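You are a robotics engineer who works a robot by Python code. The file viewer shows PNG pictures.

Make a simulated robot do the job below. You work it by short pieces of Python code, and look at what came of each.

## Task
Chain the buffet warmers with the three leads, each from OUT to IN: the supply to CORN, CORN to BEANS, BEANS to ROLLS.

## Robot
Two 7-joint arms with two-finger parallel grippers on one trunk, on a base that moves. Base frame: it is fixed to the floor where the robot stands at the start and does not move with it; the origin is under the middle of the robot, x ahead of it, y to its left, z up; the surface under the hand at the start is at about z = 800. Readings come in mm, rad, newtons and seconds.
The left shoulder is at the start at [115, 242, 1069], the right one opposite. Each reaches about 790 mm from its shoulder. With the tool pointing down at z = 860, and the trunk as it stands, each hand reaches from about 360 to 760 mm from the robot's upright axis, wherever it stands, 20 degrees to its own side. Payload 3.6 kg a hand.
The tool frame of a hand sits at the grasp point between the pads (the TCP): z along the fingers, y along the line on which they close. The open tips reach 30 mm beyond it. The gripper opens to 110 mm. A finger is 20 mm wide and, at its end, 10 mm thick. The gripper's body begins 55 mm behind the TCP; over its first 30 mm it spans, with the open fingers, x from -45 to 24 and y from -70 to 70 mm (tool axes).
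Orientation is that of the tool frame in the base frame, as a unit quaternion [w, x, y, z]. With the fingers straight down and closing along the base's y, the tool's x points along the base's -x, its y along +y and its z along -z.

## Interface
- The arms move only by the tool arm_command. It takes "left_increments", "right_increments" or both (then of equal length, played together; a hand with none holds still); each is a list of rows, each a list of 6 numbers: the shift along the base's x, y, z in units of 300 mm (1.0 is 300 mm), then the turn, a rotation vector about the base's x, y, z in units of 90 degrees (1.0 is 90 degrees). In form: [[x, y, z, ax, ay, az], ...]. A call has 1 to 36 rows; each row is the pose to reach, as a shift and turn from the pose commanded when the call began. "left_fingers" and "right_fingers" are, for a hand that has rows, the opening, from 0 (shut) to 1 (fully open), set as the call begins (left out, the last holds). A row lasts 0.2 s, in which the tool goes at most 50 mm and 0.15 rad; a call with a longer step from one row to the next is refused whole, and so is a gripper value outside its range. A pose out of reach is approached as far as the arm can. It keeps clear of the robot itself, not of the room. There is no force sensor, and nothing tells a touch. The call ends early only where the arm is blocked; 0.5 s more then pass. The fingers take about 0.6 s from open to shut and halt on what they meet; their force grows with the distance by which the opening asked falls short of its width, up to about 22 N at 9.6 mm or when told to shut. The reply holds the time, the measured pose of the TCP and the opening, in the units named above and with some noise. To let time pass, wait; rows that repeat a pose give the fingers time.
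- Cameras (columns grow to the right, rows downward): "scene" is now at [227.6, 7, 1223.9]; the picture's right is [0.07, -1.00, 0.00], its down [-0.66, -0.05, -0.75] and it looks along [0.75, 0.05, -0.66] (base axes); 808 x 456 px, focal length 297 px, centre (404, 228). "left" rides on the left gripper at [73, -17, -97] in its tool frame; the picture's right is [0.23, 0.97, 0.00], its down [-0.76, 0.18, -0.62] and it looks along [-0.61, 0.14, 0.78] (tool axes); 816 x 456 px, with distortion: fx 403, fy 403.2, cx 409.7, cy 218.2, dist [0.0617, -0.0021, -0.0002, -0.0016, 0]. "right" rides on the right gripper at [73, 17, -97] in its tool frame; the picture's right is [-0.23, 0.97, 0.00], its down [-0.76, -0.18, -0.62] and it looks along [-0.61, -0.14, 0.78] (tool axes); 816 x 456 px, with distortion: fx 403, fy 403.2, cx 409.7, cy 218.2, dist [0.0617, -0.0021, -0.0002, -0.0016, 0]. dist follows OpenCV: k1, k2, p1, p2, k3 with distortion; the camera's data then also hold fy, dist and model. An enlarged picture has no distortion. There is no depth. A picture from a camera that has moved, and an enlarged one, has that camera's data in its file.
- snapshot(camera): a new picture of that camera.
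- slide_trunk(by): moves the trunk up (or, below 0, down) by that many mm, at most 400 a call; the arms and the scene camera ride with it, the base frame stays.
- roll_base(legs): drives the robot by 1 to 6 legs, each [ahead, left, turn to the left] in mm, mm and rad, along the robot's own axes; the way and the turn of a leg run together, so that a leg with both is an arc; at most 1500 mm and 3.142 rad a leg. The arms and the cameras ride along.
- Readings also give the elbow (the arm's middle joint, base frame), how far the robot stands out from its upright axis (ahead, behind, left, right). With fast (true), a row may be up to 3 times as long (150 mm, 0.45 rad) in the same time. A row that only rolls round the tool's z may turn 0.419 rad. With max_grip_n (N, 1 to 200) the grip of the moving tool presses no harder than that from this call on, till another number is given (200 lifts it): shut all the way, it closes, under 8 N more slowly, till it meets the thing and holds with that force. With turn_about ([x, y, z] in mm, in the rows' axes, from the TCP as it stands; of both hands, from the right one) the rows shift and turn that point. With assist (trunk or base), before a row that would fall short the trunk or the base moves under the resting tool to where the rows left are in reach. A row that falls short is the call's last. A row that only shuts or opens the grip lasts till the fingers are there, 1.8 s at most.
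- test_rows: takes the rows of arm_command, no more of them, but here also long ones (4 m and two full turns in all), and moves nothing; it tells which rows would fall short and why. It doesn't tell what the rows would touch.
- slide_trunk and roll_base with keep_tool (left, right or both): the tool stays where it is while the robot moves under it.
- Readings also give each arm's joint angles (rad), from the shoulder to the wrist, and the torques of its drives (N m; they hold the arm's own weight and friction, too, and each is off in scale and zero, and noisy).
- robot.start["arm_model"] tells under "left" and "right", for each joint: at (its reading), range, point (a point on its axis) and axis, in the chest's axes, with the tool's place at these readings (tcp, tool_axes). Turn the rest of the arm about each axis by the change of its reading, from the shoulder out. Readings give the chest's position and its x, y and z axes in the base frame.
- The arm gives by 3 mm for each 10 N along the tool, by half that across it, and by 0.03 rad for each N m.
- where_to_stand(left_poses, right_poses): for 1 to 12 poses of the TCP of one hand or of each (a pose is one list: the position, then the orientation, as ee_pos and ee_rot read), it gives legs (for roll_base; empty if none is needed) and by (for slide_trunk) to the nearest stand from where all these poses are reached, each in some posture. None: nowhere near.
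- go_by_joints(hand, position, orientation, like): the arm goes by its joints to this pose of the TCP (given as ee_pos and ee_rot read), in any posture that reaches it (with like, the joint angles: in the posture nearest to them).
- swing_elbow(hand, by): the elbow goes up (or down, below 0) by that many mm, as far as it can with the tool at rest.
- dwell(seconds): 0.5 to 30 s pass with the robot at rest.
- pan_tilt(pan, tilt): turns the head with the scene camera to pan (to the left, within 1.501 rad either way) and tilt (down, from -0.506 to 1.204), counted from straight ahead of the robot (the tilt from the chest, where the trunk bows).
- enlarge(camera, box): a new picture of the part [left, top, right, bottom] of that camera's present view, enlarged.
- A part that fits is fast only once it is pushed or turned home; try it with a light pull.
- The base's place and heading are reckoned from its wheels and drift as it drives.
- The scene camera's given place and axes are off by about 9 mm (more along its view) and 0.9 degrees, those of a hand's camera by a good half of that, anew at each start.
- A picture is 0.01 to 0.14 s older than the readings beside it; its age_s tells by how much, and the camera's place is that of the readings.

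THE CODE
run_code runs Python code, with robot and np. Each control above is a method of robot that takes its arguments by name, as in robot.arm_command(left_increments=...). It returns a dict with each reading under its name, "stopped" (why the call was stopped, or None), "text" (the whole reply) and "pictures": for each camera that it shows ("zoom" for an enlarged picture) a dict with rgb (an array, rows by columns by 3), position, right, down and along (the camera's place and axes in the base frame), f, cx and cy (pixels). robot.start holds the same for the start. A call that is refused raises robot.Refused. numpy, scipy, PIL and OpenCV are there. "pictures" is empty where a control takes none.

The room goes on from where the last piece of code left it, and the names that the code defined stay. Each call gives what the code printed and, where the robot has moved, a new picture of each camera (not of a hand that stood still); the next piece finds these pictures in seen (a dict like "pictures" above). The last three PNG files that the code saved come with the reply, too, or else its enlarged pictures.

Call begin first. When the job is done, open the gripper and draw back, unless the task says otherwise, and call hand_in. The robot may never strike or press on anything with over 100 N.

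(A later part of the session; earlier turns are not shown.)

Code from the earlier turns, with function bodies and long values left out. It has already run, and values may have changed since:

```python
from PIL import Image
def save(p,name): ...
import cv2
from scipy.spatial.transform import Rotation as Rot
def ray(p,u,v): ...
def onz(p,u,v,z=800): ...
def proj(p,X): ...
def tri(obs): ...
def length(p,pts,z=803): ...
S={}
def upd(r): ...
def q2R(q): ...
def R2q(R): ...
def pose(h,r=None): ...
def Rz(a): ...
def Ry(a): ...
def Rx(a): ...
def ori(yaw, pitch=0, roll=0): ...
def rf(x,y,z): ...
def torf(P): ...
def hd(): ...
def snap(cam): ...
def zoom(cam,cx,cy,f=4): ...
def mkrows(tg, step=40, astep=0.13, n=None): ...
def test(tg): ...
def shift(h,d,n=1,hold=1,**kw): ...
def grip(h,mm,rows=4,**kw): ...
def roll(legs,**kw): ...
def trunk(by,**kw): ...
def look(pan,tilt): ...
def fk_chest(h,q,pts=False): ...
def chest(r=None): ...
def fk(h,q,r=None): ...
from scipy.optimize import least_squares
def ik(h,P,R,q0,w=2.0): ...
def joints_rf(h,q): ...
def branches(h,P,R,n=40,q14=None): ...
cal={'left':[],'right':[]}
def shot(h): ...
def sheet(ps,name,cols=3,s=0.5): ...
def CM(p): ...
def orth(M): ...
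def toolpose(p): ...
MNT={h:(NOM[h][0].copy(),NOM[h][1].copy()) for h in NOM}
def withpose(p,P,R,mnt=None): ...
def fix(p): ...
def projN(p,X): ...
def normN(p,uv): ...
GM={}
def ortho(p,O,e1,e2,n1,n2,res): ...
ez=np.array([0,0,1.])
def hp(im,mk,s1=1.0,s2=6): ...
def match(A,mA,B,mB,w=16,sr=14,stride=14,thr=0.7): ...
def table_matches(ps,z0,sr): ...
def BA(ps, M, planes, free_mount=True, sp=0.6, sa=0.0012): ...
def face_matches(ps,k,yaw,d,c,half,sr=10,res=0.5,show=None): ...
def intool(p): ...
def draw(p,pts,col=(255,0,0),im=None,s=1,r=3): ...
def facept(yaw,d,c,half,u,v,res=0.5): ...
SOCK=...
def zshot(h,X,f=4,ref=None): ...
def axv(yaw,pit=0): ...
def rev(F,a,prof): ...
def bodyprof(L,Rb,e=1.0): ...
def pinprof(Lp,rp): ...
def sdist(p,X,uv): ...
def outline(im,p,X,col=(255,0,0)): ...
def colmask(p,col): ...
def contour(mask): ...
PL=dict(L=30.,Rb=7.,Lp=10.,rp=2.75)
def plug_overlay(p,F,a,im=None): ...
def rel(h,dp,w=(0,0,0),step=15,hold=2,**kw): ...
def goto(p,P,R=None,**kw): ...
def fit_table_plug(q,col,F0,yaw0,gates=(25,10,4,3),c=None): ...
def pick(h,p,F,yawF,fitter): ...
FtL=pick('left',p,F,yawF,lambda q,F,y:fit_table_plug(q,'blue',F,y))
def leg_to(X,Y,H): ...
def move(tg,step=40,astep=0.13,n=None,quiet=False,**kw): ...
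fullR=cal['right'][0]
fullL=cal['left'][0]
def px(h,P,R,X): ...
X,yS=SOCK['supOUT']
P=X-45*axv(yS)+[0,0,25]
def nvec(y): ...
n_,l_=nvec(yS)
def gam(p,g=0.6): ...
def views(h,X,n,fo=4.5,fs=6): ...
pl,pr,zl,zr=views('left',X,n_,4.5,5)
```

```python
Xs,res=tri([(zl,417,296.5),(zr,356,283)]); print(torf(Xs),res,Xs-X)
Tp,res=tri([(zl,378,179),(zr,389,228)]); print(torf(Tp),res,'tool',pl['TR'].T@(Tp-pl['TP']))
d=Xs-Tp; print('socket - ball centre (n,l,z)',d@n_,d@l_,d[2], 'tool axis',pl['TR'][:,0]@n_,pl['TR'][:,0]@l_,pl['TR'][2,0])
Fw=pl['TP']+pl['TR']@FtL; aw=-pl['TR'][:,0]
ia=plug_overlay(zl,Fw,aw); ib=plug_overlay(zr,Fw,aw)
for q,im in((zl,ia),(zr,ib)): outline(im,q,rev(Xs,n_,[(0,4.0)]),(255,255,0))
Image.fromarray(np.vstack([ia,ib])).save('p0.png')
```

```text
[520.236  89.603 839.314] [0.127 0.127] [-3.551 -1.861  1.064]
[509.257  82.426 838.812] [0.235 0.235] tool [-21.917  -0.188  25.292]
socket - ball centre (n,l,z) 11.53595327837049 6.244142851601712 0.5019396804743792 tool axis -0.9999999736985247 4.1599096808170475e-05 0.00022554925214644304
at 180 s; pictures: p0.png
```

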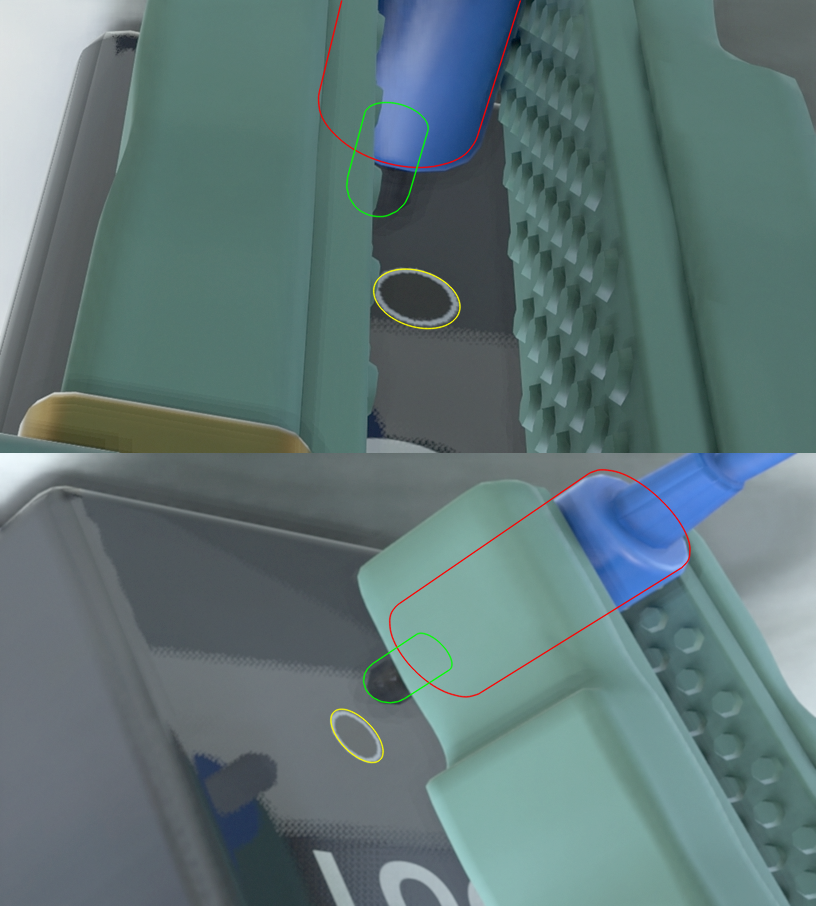

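```python
BALL={'left':pl['TR'].T@(Tp-pl['TP'])}
REF=(pl,pr,zl,zr,Xs.copy())
rel('left',6.3*n_+6.24*l_+[0,0,0.5],step=4)
pl,pr,zl,zr=views('left',Xs,n_,4.5,6)
ia=gam(zl);ib=gam(zr)
for q,im in((zl,ia),(zr,ib)):
    draw(q,[Xs],im=im); draw(q,[pl['TP']+pl['TR']@BALL['left']],(0,255,0),im=im)
Image.fromarray(ia).save('p0.png');Image.fromarray(ib).save('p1.png')
d=Xs-pl['TP']-pl['TR']@BALL['left']; print(d@n_,d@l_,d[2])
```

```text
5.402303750261438 1.4515392238735472 1.029734600870217
at 182 s; pictures: scene, left, p0.png, p1.png
```

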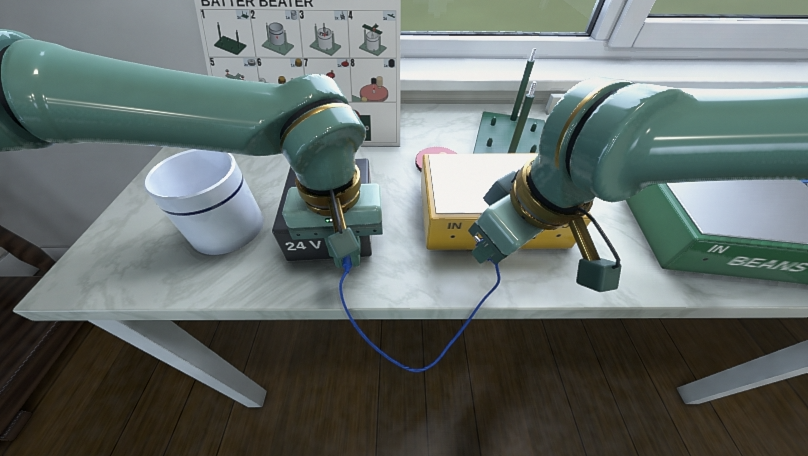

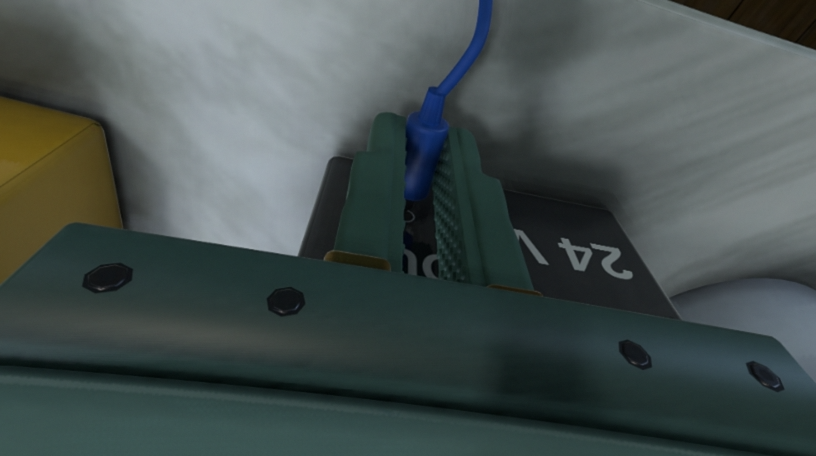

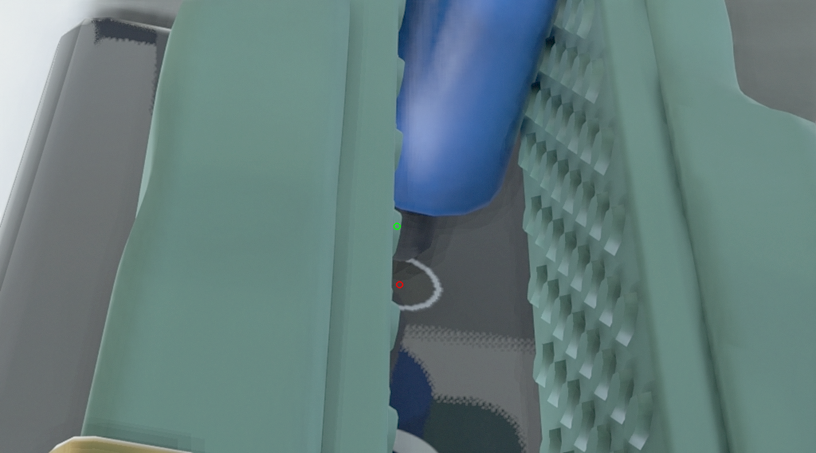

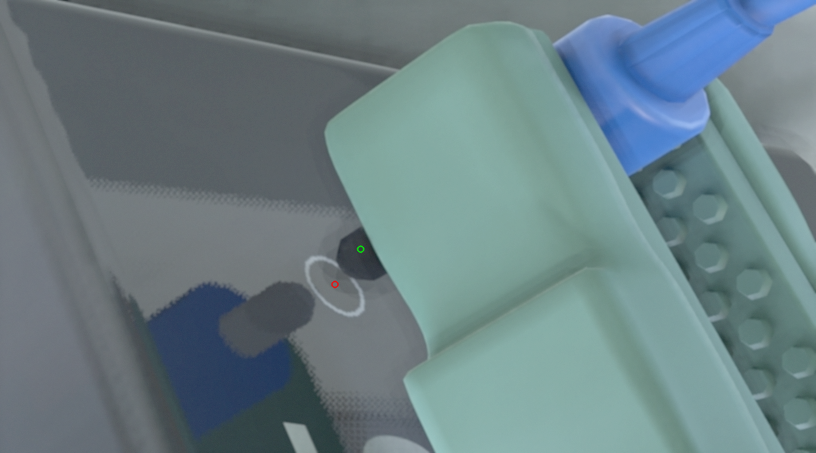

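```python
def offset(za,zb,sa,sb,ba,bb,y):
    n_,l_=nvec(y)
    Xs,r1=tri([(za,*sa),(zb,*sb)]); Tp,r2=tri([(za,*ba),(zb,*bb)]); d=Xs-Tp
    print('res',r1,r2,'offset n,l,z',np.array([d@n_,d@l_,d[2]]),'ball in tool',za['TR'].T@(Tp-za['TP']))
    return Xs,Tp,np.array([d@n_,d@l_,d[2]])
Xs,Tp,d=offset(zl,zr,(397.5,283.5),(335,286),(399,227),(363,253),yS)
print(S['left_joint torques'])
```

```text
res [0.085 0.085] [0.124 0.124] offset n,l,z [5.331 1.091 0.883] ball in tool [-21.815  -0.048  24.84 ]
[14.87, 0.2, 7.57, -1.24, -0.01, 0.0, -0.02]
at 182 s; pictures: none, as the robot has not moved
```

```python
rel('left',1.5*n_+1.1*l_+[0,0,0.9],step=4)
def show2(za,zb,Xs,h):
    ia=gam(za);ib=gam(zb)
    for q,im in((za,ia),(zb,ib)):
        B=za['TP']+za['TR']@BALL[h]
        draw(q,[Xs],im=im); draw(q,[B],(0,255,0),im=im); print('pred sock',projN(q,Xs),'ball',projN(q,B))
    Image.fromarray(ia).save('p0.png');Image.fromarray(ib).save('p1.png')
pl,pr,zl,zr=views('left',Xs,n_,4.5,6); show2(zl,zr,Xs,'left')
```

```text
pred sock [384.742 272.883] ball [409.986 241.502]
pred sock [335.215 272.907] ball [366.879 253.981]
at 183 s; pictures: scene, p0.png, p1.png
```

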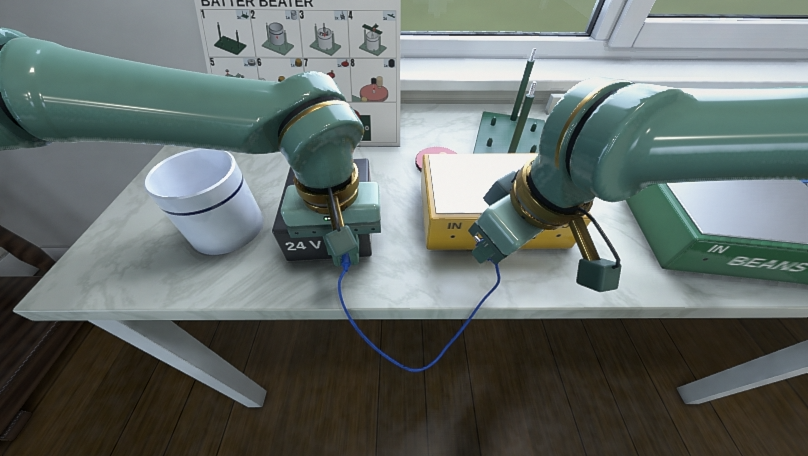

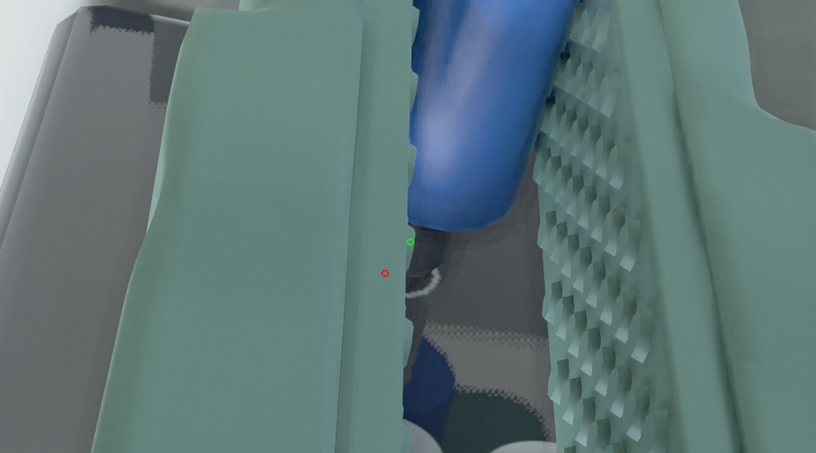

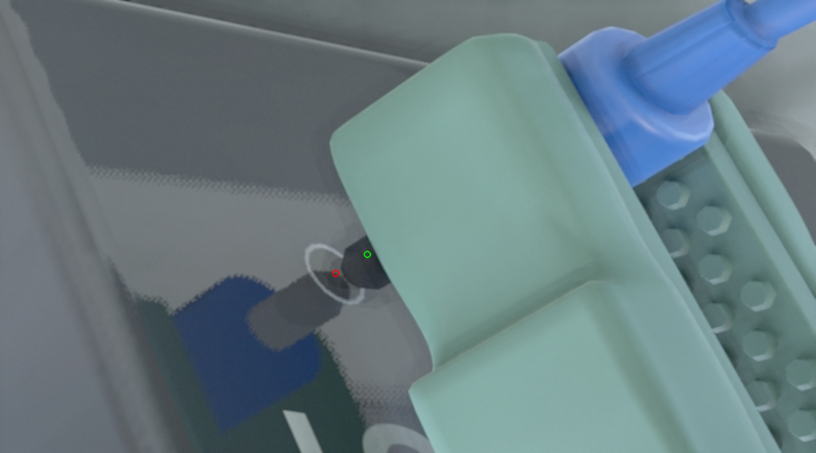

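```python
Xs,Tp,d=offset(zl,zr,(396.5,270.5),(335,273),(411,242),(368,263),yS)
```

```text
res [0.309 0.309] [0.39 0.39] offset n,l,z [ 3.769 -0.416 -0.813] ball in tool [-21.821  -0.276  24.472]
at 183 s; pictures: none, as the robot has not moved
```

```python
rel('left',5.5*n_-0.3*l_+[0,0,-0.6],step=2)
pl,pr,zl,zr=views('left',Xs,n_,4.5,6); show2(zl,zr,Xs,'left'); print(S['left_joint torques'])
d=Xs-pl['TP']-pl['TR']@BALL['left']; print(d@n_,d@l_,d[2])
```

```text
pred sock [402.044 261.615] ball [389.904 254.954]
pred sock [357.2   265.426] ball [349.27  260.281]
[15.19, 1.38, 6.7, -2.43, -0.73, -0.04, 0.01]
0.15509529552621917 1.1004576187530144 0.40701498283381454
at 184 s; pictures: scene, left, p0.png, p1.png
```

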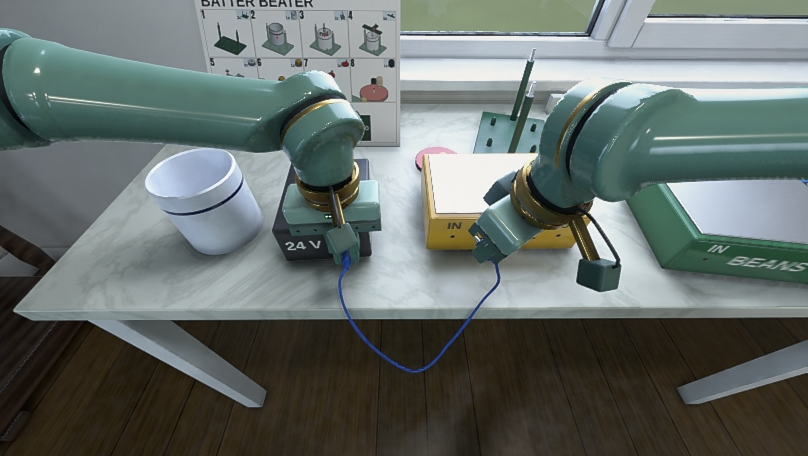

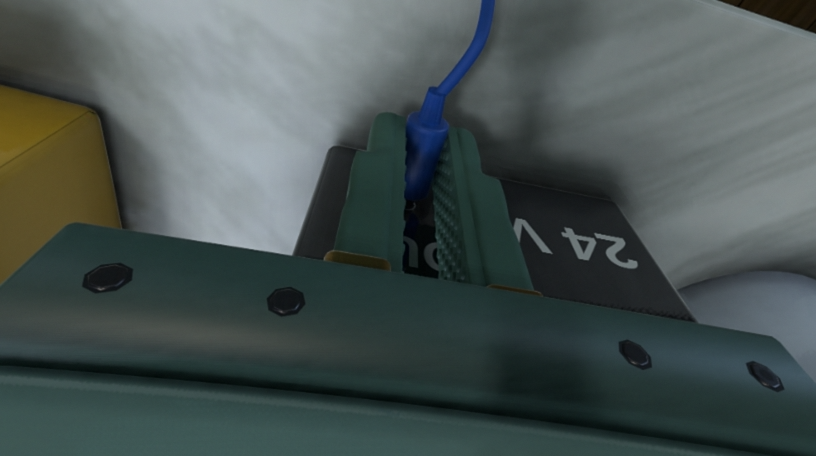

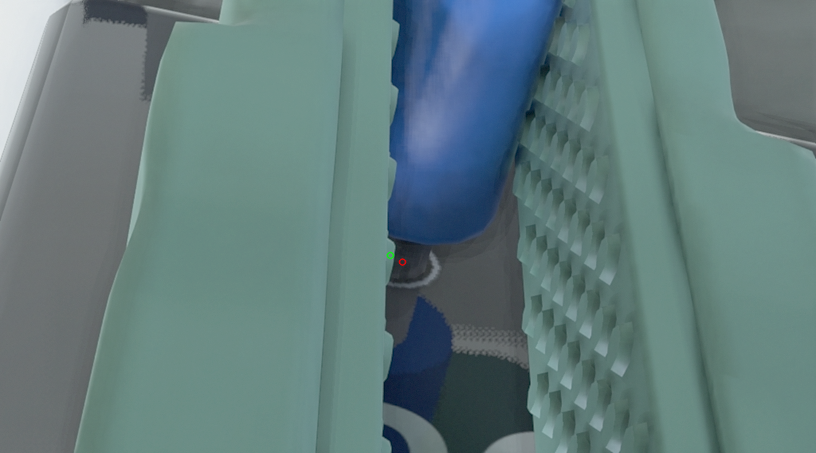

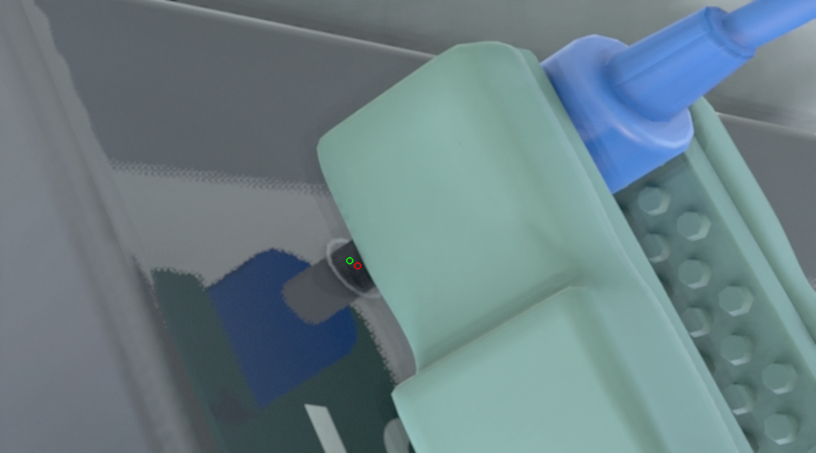

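```python
def torq(h,n=3):
    T=[]
    for i in range(n): upd(robot.dwell(seconds=0.5)); T.append(S[h+'_joint torques'])
    return np.mean(T,0)
def force(h,tau,tau0,y):
    c,C=chest(); P,T,J=fk_chest(h,S[h+'_joint angles'],True); Pt=P+T@[-20,0,25]
    A=np.array([C@np.cross(a,Pt-p)/1000 for p,a in J]); w=1/np.array([.4,.3,.25,.15,.06,.06,.06])
    F=np.linalg.lstsq(A*w[:,None],(np.array(tau)-tau0)*w,rcond=None)[0]; n_,l_=nvec(y)
    return np.array([F@n_,F@l_,F[2]])
tau0=np.array([14.87, 0.2, 7.57, -1.24, -0.01, 0.0, -0.02])
print(force('left',torq('left'),tau0,yS))
rel('left',3*n_,step=1.5)
print(force('left',torq('left'),tau0,yS),S['left_joint torques'])
pl,pr,zl,zr=views('left',Xs,n_,4.5,6); show2(zl,zr,Xs,'left')
d=Xs-pl['TP']-pl['TR']@BALL['left']; print(d@n_,d@l_,d[2])
```

```text
[ 3.404  1.928 -1.441]
[ 6.194  1.46  -1.214] [15.86, 1.76, 7.0, -3.31, -1.31, -0.41, 0.0]
pred sock [404.768 259.95 ] ball [389.904 254.954]
pred sock [359.469 266.095] ball [341.792 257.936]
-0.7064852256257258 1.1537151584254337 1.2896550040989965
at 189 s; pictures: scene, p0.png, p1.png
```

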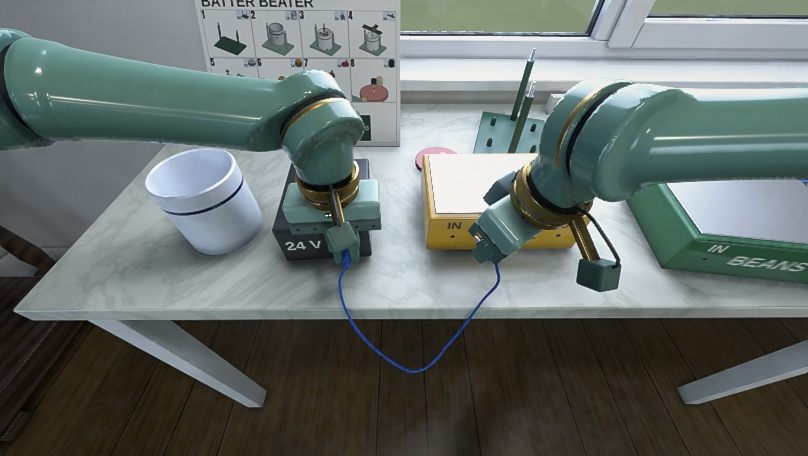

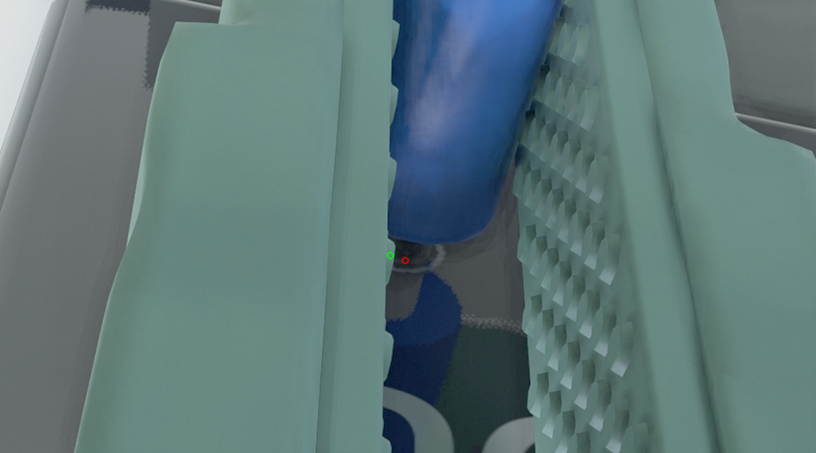

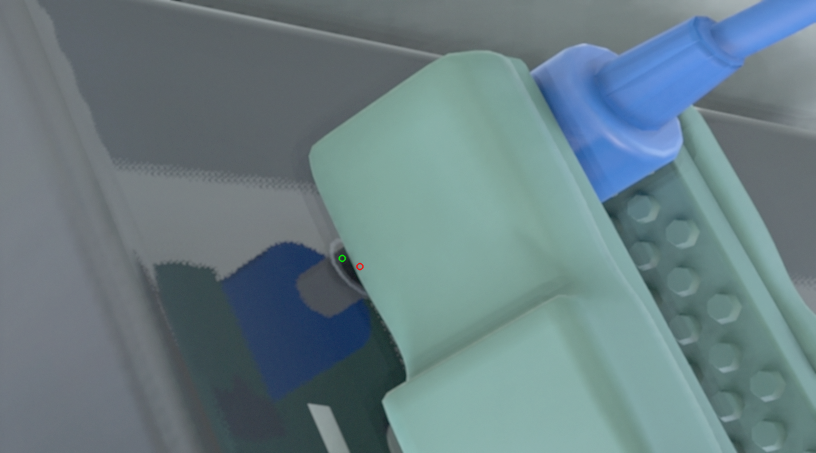

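```python
def pushstep(h,mm,y,tau0,Xs,extra=(0,0,0)):
    n_,l_=nvec(y)
    rel(h,mm*n_+np.array(extra),step=1.5)
    Fc=force(h,torq(h,2),tau0,y)
    a=snap(h); a['S']=dict(S); a=fix(a)
    d=Xs-a['TP']-a['TR']@BALL[h]; print('F',Fc,'ball depth',round(-d@n_,2),'lat',round(d@l_,2),round(d[2],2),'pitch',round(a['TR'][2,0],4))
    return Fc,-d@n_
for i in range(2): pushstep('left',2.5,yS,tau0,Xs)
pl,pr,zl,zr=views('left',Xs,n_,4.5,6); show2(zl,zr,Xs,'left')
```

```text
F [ 9.619  1.269 -1.253] ball depth 1.8 lat 1.68 0.63 pitch 0.0077
F [ 8.864  1.157 -0.831] ball depth 4.7 lat 0.84 1.42 pitch 0.007
pred sock [407.23  240.218] ball [385.486 272.902]
pred sock [372.54  256.115] ball [328.592 265.386]
at 193 s; pictures: scene, left, p0.png, p1.png
```

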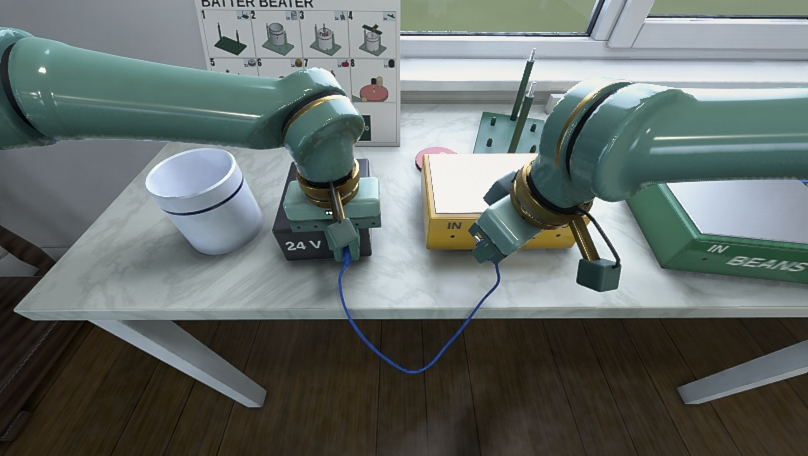

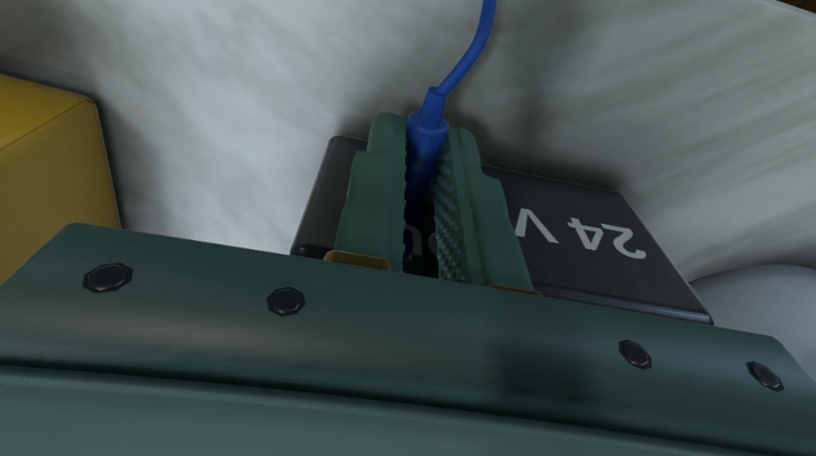

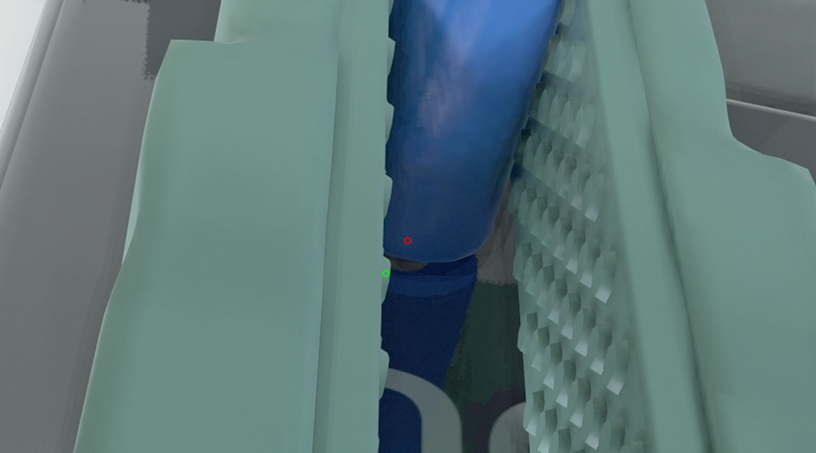

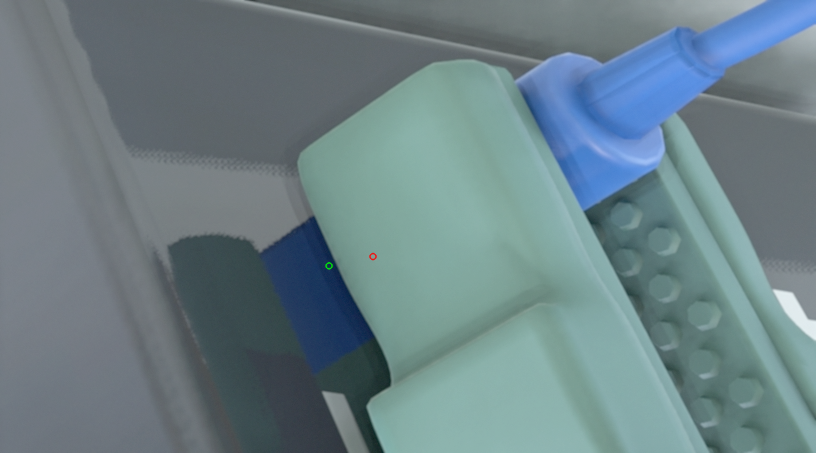

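```python
for i in range(2): pushstep('left',2.0,yS,tau0,Xs)
pl,pr,zl,zr=views('left',Xs,n_,4.5,6); show2(zl,zr,Xs,'left')
def boxshift(p0,p1,X,half=25):
    u=projN(p0,X).round().astype(int); A=cv2.cvtColor(np.asarray(p0['rgb']).astype(np.uint8),cv2.COLOR_RGB2GRAY).astype(np.float32); B=cv2.cvtColor(np.asarray(p1['rgb']).astype(np.uint8),cv2.COLOR_RGB2GRAY).astype(np.float32)
    T=A[u[1]-half:u[1]+half,u[0]-half:u[0]+half]; I=B[u[1]-half-10:u[1]+half+10,u[0]-half-10:u[0]+half+10]
    c=cv2.matchTemplate(cv2.resize(I,None,fx=4,fy=4,interpolation=cv2.INTER_CUBIC),cv2.resize(T,None,fx=4,fy=4,interpolation=cv2.INTER_CUBIC),cv2.TM_CCOEFF_NORMED); j,i=np.unravel_index(c.argmax(),c.shape); return (i-40)/4,(j-40)/4,c.max()
print(boxshift(REF[1],pr,Xs-33*l_-[0,0,38],15))
```

```text
F [ 8.962  1.087 -0.994] ball depth 6.3 lat 0.98 0.05 pitch 0.0068
F [12.605  0.975 -1.074] ball depth 6.35 lat 1.16 -0.44 pitch 0.0109
pred sock [410.914 225.467] ball [380.986 286.202]
pred sock [374.982 248.779] ball [324.233 279.332]
(np.float64(-2.0), np.float64(0.5), np.float32(0.9979965))
at 198 s; pictures: scene, p0.png, p1.png
```

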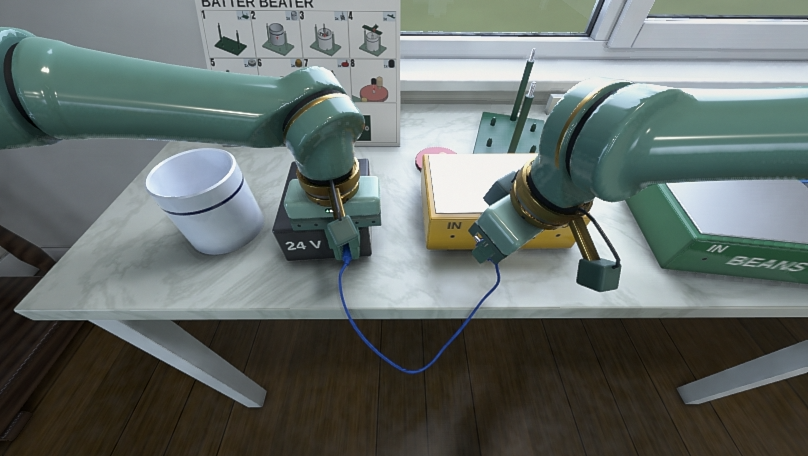

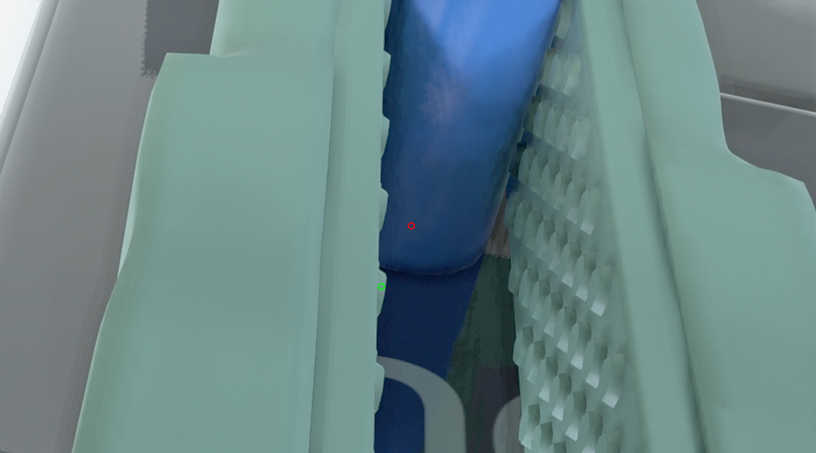

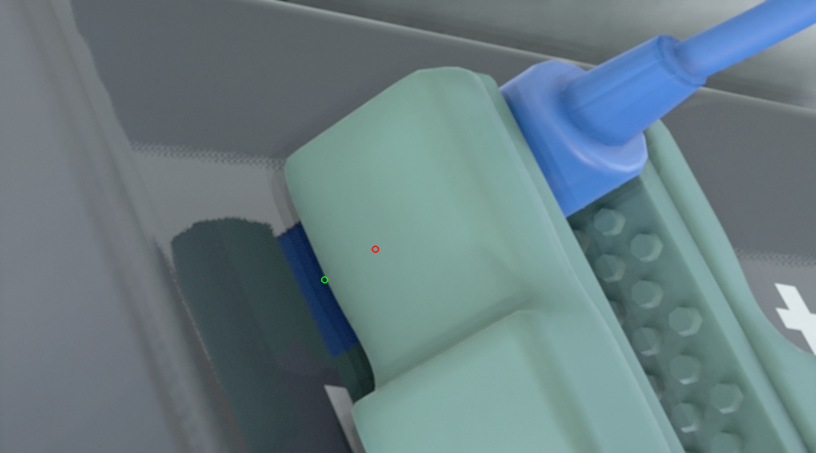

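```python
pushstep('left',1.5,yS,tau0,Xs)
pushstep('left',-4,yS,tau0,Xs)
Fc,dep=pushstep('left',-3,yS,tau0,Xs)
Fc,dep=pushstep('left',-2.5,yS,tau0,Xs)
pl,pr,zl,zr=views('left',Xs,n_,4.5,6); show2(zl,zr,Xs,'left')
print(boxshift(REF[1],pr,Xs-33*l_-[0,0,38],15))
```

```text
F [15.697  1.437 -0.595] ball depth 7.72 lat 0.86 -0.37 pitch 0.0128
F [ 5.63   1.776 -0.816] ball depth 7.16 lat 1.1 -0.22 pitch 0.0053
F [-0.207  2.895 -0.953] ball depth 7.65 lat 1.39 0.56 pitch -0.0034
F [-4.509  3.466 -0.52 ] ball depth 7.82 lat 0.95 0.61 pitch -0.0093
pred sock [412.523 223.329] ball [380.986 290.702]
pred sock [384.59  246.564] ball [321.259 275.831]
(np.float64(-0.75), np.float64(1.0), np.float32(0.9974849))
at 206 s; pictures: scene, p0.png, p1.png
```

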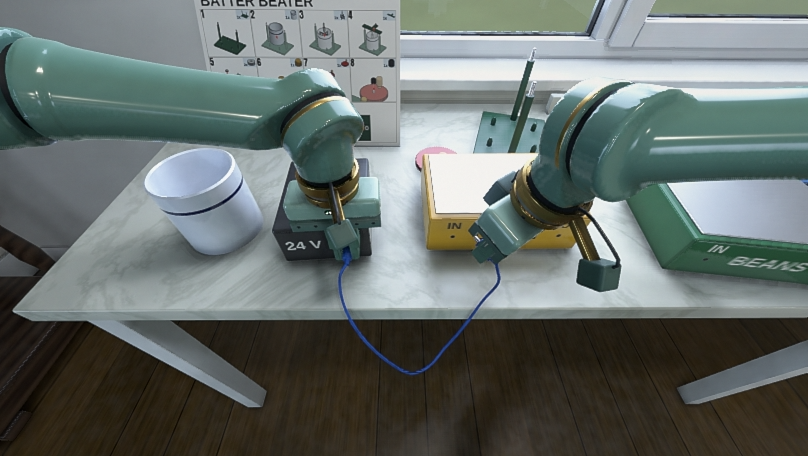

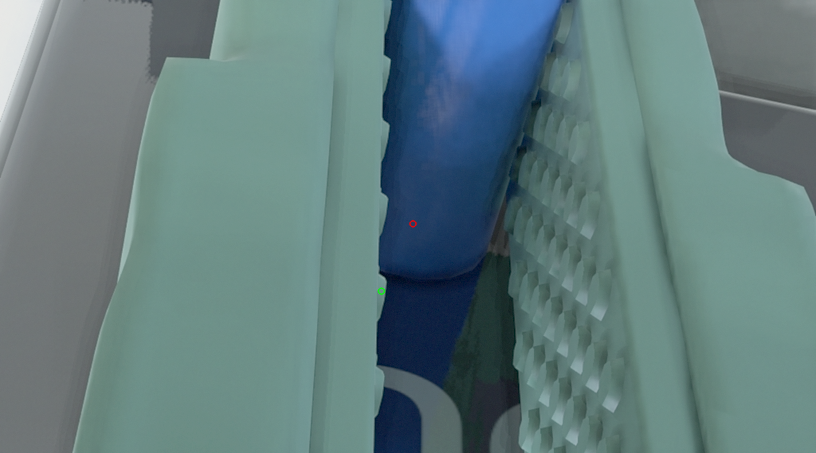

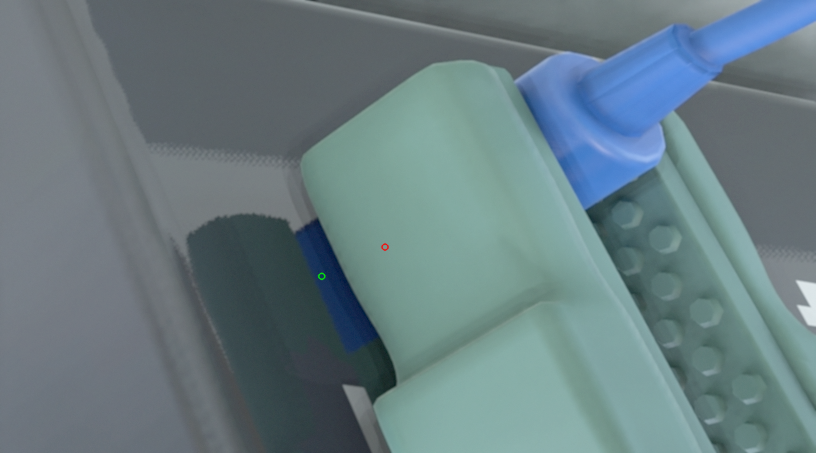

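```python
pushstep('left',8,yS,tau0,Xs,extra=-1.0*l_)
pushstep('left',-4,yS,tau0,Xs)
grip('left',45,rows=5)
rel('left',[0,0,30]); rel('left',-15*n_+[0,0,40])
pl=fix(shot('left')); pr=fix(shot('right'))
zl=zshot('left',Xs-12*n_,4,pl); zr=zshot('right',Xs-12*n_,6,pr)
Image.fromarray(np.vstack([gam(zl),gam(zr)])).save('p0.png')
```

```text
F [13.236 -1.209 -1.477] ball depth 7.38 lat 1.4 0.79 pitch 0.011
F [ 3.555 -0.214 -1.174] ball depth 6.97 lat 1.19 0.68 pitch 0.003
left opening 45.1
at 215 s; pictures: scene, left, p0.png
```

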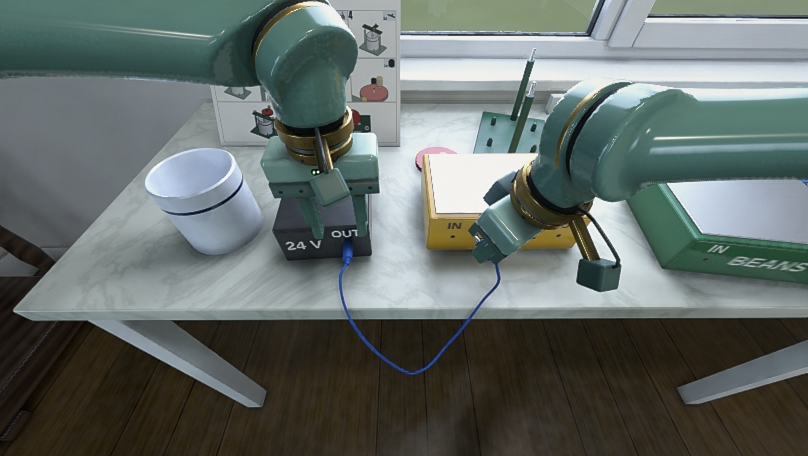

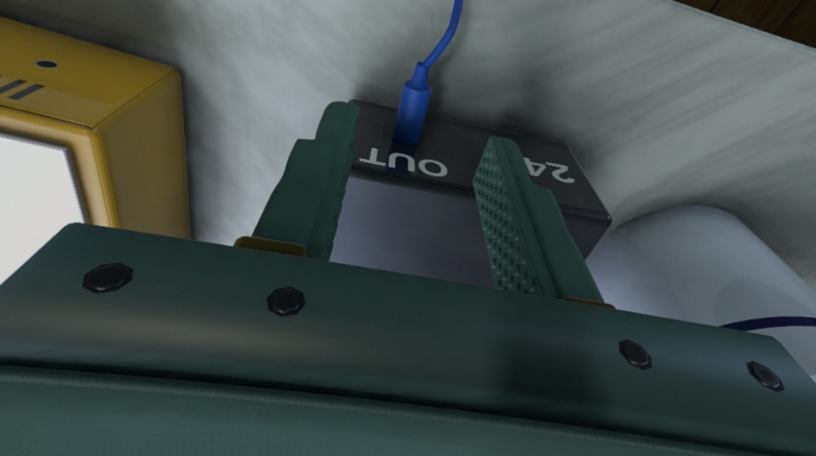

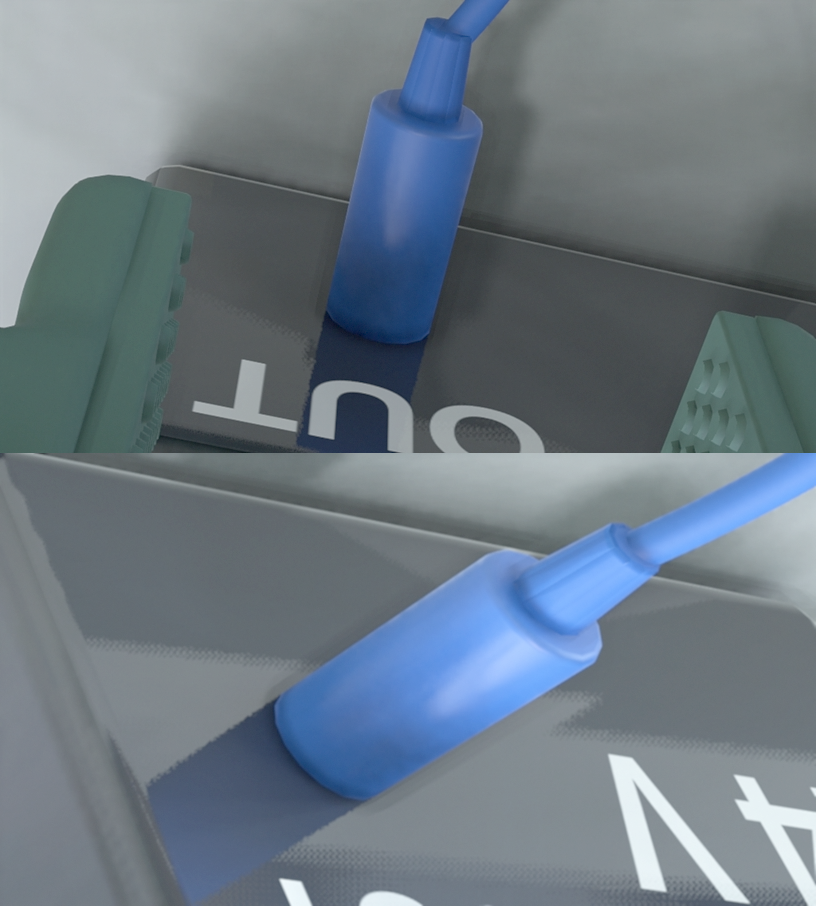

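```python
X,yS=SOCK['cornIN']; X=X+(Xs-SOCK['supOUT'][0]); n_,l_=nvec(yS); print(torf(X))
SOCK['supOUT']=(Xs,SOCK['supOUT'][1])
q0=np.array(S['left_joint angles'])
for (x,y,zz,yaw,pit,ro) in [(490,130,930,-0.6,0.3,0),(490,130,930,-0.6,0.5,0),(510,130,940,-0.7,0.5,0),(510,120,950,-0.5,0.4,-0.2),(510,120,950,-0.5,0.4,0.2),(530,130,950,-0.8,0.5,0)]:
    P=rf(x,y,zz);R=ori(hd()+yaw,pit,ro); c=P+R@MNT['left'][0]; print(px('left',P,R,X),px('left',P,R,X-45*n_),torf(c),ik('left',P,R,q0))
```

```text
[539.048 -75.011 838.707]
[171.361 185.029] [105.185 138.638] [ 401.766  167.868 1004.012] (array([ 2.254,  0.747, -1.859,  2.152, -1.945,  1.409, -2.743]), np.float64(0.013422434433366978))
[180.319 132.463] [109.274  86.634] [391.18  175.11  983.821] (array([ 2.221,  0.846, -1.854,  2.286, -2.135,  1.271, -2.576]), np.float64(0.017537790079929064))
[189.676 119.815] [116.522  74.202] [416.178 184.75  993.821] (array([ 2.216,  0.847, -1.831,  2.189, -2.021,  1.23 , -2.78 ]), np.float64(0.017459212736003604))
[216.482  87.86 ] [159.543  25.737] [ 421.33   170.015 1015.826] (array([ 2.164,  0.822, -1.74 ,  2.085, -1.838,  1.288, -2.77 ]), np.float64(0.01600707122217523))
[ 52.052 103.85 ] [-62.97   31.489] [ 405.078  134.275 1009.031] (array([ 2.365,  0.601, -1.928,  2.156, -2.137,  1.504, -2.474]), np.float64(0.01071977516820216))
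[196.618 107.751] [121.932  63.264] [ 442.112  193.844 1003.821] (array([ 2.212,  0.835, -1.814,  2.084, -1.903,  1.205, -2.992]), np.float64(0.02479666103154507))
at 215 s; pictures: none, as the robot has not moved
```

```python
BALL['right']=np.array([-22.5,0,24.2])
move({'left':(rf(485,128,925),ori(hd()-0.55,0.4)),'right':(rf(480,-90,890),ori(yS))},step=20,astep=0.1,left_fingers=0.1)
def place(h,X,y,gap,lat,dz=0):
    n_,l_=nvec(y); R=ori(y); return X-gap*n_+lat*l_+[0,0,dz]-R@BALL[h],R
p=fix(shot('right')); goto(p,*place('right',X,yS,13,9),step=10)
pr,pl,zr,zl=views('right',X,n_,4.5,5); show2(zr,zl,X,'right')
```

```text
left rf [484.823 129.716 925.4  ] err 1.7 0.0037 open 10.8 q [2.243, 0.787, -1.866, 2.244, -2.072, 1.346, -2.574] elb [ 344.753  442.383 1145.3  ]
right rf [479.721 -90.163 889.6  ] err 0.6 0.0046 open 12.6 q [2.182, 0.476, -1.899, 1.93, 2.257, -1.564, 1.81] elb [ 396.193 -359.278 1146.9  ]
pred sock [385.434 328.038] ball [453.263 189.329]
pred sock [470.683 311.211] ball [441.046 229.473]
at 220 s; pictures: scene, right, left, p0.png, p1.png
```

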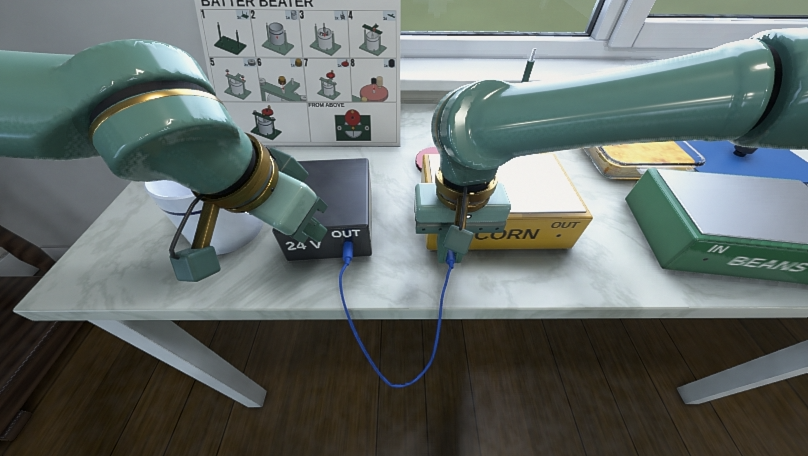

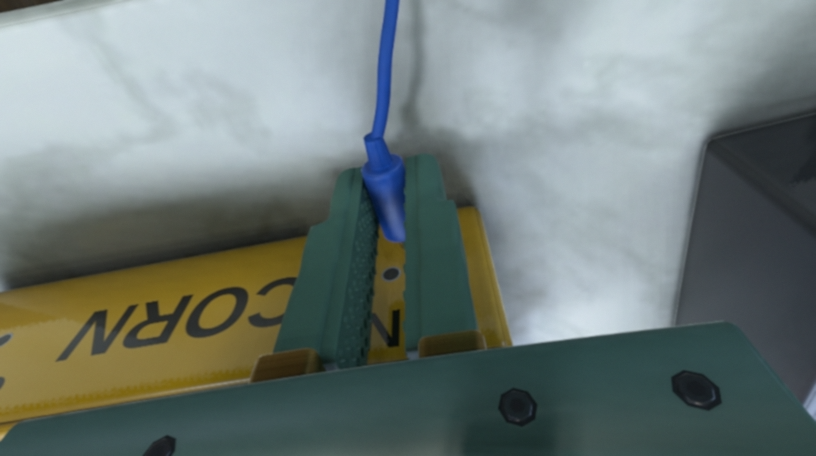

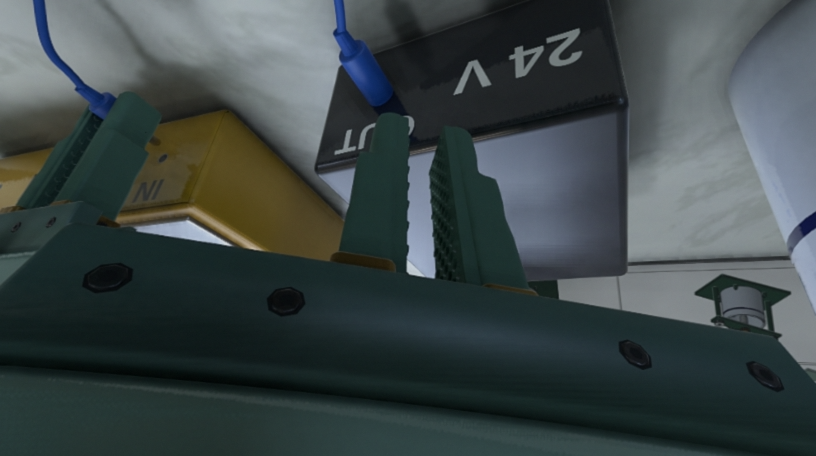

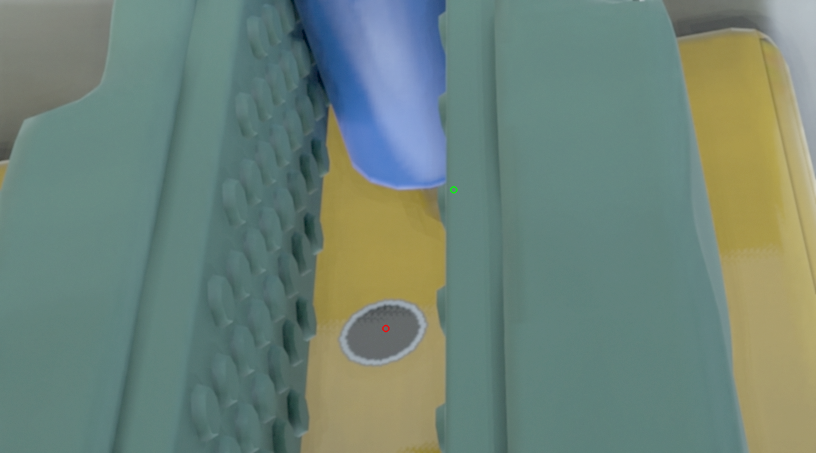

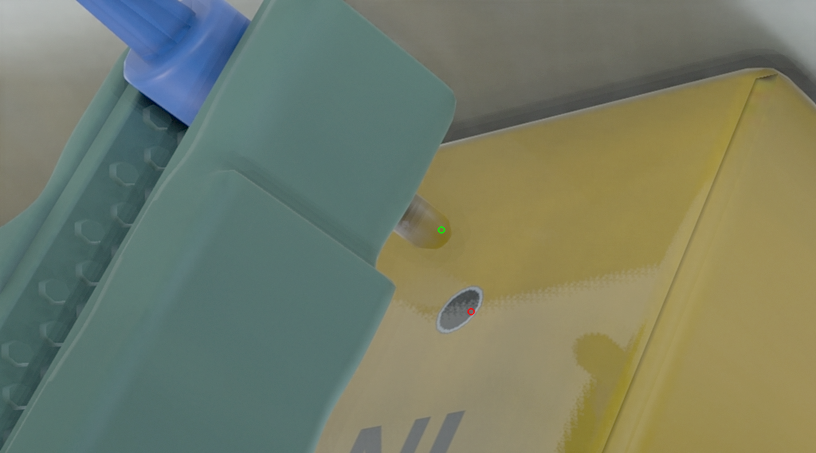

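```python
def inhand_fit(h,col,Ft,show=None,c=None):
    p=fix(shot(h)); q=zshot(h,p['TP']+p['TR']@(Ft+[10,0,0]),3.2,p); qt=intool(q)
    if c is None: c=contour(colmask(q,col))
    x=np.array([Ft[0],0.,0.])
    def mdl(x): return rev(np.array([x[0],x[1],Ft[2]]),axv(np.pi,x[2]),bodyprof(PL['L'],PL['Rb']))
    for gate in (12,6,3,2):
        sel=c[np.abs(sdist(qt,mdl(x),c))<gate]
        s=least_squares(lambda y:np.r_[sdist(qt,mdl(y),sel)+0.5,y[2]*300],x,loss='cauchy'); x=s.x
    F=np.array([x[0],x[1],Ft[2]]); a=axv(np.pi,x[2]); print('in hand',F,x[2],len(sel),np.median(np.abs(s.fun)))
    if show: Image.fromarray(plug_overlay(qt,F,a)).save(show)
    return F+a*(PL['Lp']-0.3-PL['rp'])
BALL['right']=inhand_fit('right','blue',np.array([-15.7,0,24.4]),'p0.png'); print(BALL['right'])
def ballpx(za,h): return projN(za,za['TP']+za['TR']@BALL[h])
print(ballpx(zr,'right'))
Xs,Tp,d=offset(zr,zl,(383,332),(460,310),ballpx(zr,'right'),(431,229),yS)
```

```text
in hand [-16.802  -0.482  24.4  ] -0.04292471002108419 237 0.403373128558556
[-23.246  -0.482  24.123]
[449.722 197.342]
res [0.349 0.349] [0.462 0.462] offset n,l,z [12.826 -9.     1.664] ball in tool [-21.817  -0.218  23.192]
at 221 s; pictures: scene, p0.png
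```

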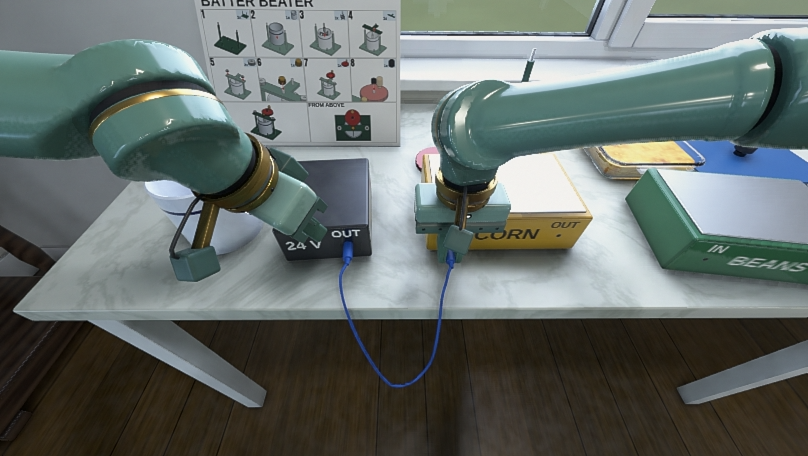

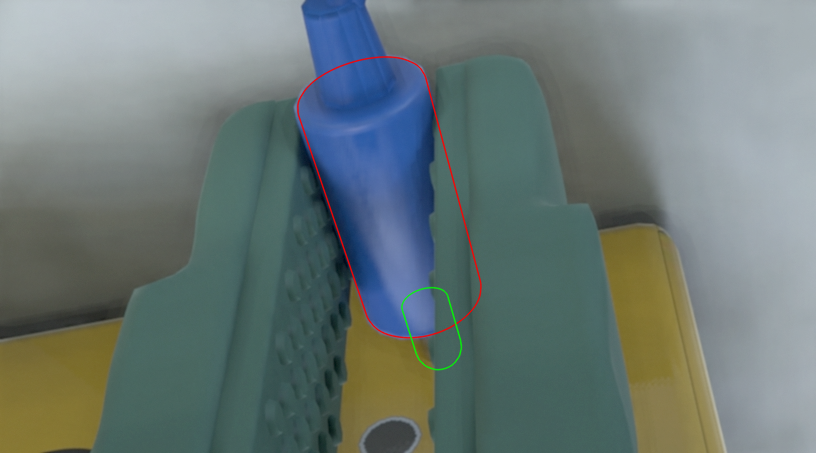

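```python
GMopen=dict(GM)
m=np.ones((456,816),np.uint8); cv2.fillPoly(m,[np.array([(0,415),(20,415),(243,376),(248,350),(270,343),(303,226),(325,213),(332,165),(355,158),(355,0),(450,0),(445,150),(450,194),(462,198),(494,338),(735,315),(816,395),(816,456),(0,456)])],0); GM['right']=m
m=np.ones((456,816),np.uint8); cv2.fillPoly(m,[np.array([(0,280),(66,217),(318,250),(330,238),(350,146),(368,108),(398,106),(410,0),(505,0),(478,125),(487,168),(506,176),(538,284),(782,330),(816,358),(816,456),(0,456)])],0); GM['left']=m
def relocate(ref,new,Xs,y,span=(-160,160),dbg=None):
    n_,l_=nvec(y); zt=Xs[2]-39.2; out=new
    for it,sr in enumerate((10,4)):
        X3=[];UV=[];dd=[]
        for kind in ('face','table'):
            if kind=='face': O=Xs+span[1]*l_+[0,0,34]; e1,e2,n1,n2,res=-l_,-ez,int((span[1]-span[0])/0.4),int(66/0.4),0.4
            else: O=np.r_[Xs[:2],zt]+160*l_-8*n_; e1,e2,n1,n2,res=-l_,-n_,640,170,0.5
            A,mA,G=ortho(ref,O,e1,e2,n1,n2,res); B,mB,_=ortho(out,O,e1,e2,n1,n2,res)
            mA=cv2.erode(mA,np.ones((5,5),np.uint8)); mB=cv2.erode(mB,np.ones((5,5),np.uint8))
            a,b=hp(A,mA,1.5,9),hp(B,mB,1.5,9)
            mm=match(a,mA,b,mB,w=18 if kind=='face' else 24,sr=sr,stride=10 if kind=='face' else 16,thr=0.9 if kind=='face' else 0.75); dd.append(len(mm))
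            if len(mm): X3.append(O+mm[:,[0]]*res*e1+mm[:,[1]]*res*e2); UV.append(projN(out,O+mm[:,[2]]*res*e1+mm[:,[3]]*res*e2))
        X3=np.vstack(X3);UV=np.vstack(UV)
        def mk(x): return withpose(new,new['TP']+x[:3],Rot.from_rotvec(x[3:]/1000).as_matrix()@new['TR'])
        s=least_squares(lambda x:np.r_[((projN(mk(x),X3)-UV)/0.4).ravel(),x[:3]/1.5,x[3:]/1.2],np.zeros(6),loss='cauchy'); out=mk(s.x)
    print('relocate',dd,s.x,'med px',round(np.median(np.abs(s.fun[:-6]))*0.4,2))
    return out
BALL['right']=zr['TR'].T@(Tp-zr['TP']); ref=pr; refside=pl
rel('right',7.3*n_-9*l_+[0,0,1.6],step=4)
def check(h,ref,Xs,y,span):
    a,b,za,zb=views(h,Xs,None,4.5,6)
    a2=relocate(ref,a,Xs,y,span); za=withpose(za,a2['TP'],a2['TR']); zb=withpose(zb,refside['TP'],refside['TR'])
    n_,l_=nvec(y); d=Xs-a2['TP']-a2['TR']@BALL[h]; d=np.array([d@n_,d@l_,d[2]]); print('offset by own camera',d)
    show2(za,zb,Xs,h); return za,zb,d
zr,zl,d=check('right',ref,Xs,yS,(-190,28))
```

```text
relocate [98, 15] [ 0.067  0.276  0.487  0.014 -0.04   0.174] med px 0.05
offset by own camera [ 4.832  0.35  -0.945]
pred sock [421.177 278.408] ball [404.278 245.584]
pred sock [485.841 291.339] ball [443.825 272.824]
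at 222 s; pictures: scene, right, p0.png, p1.png
```

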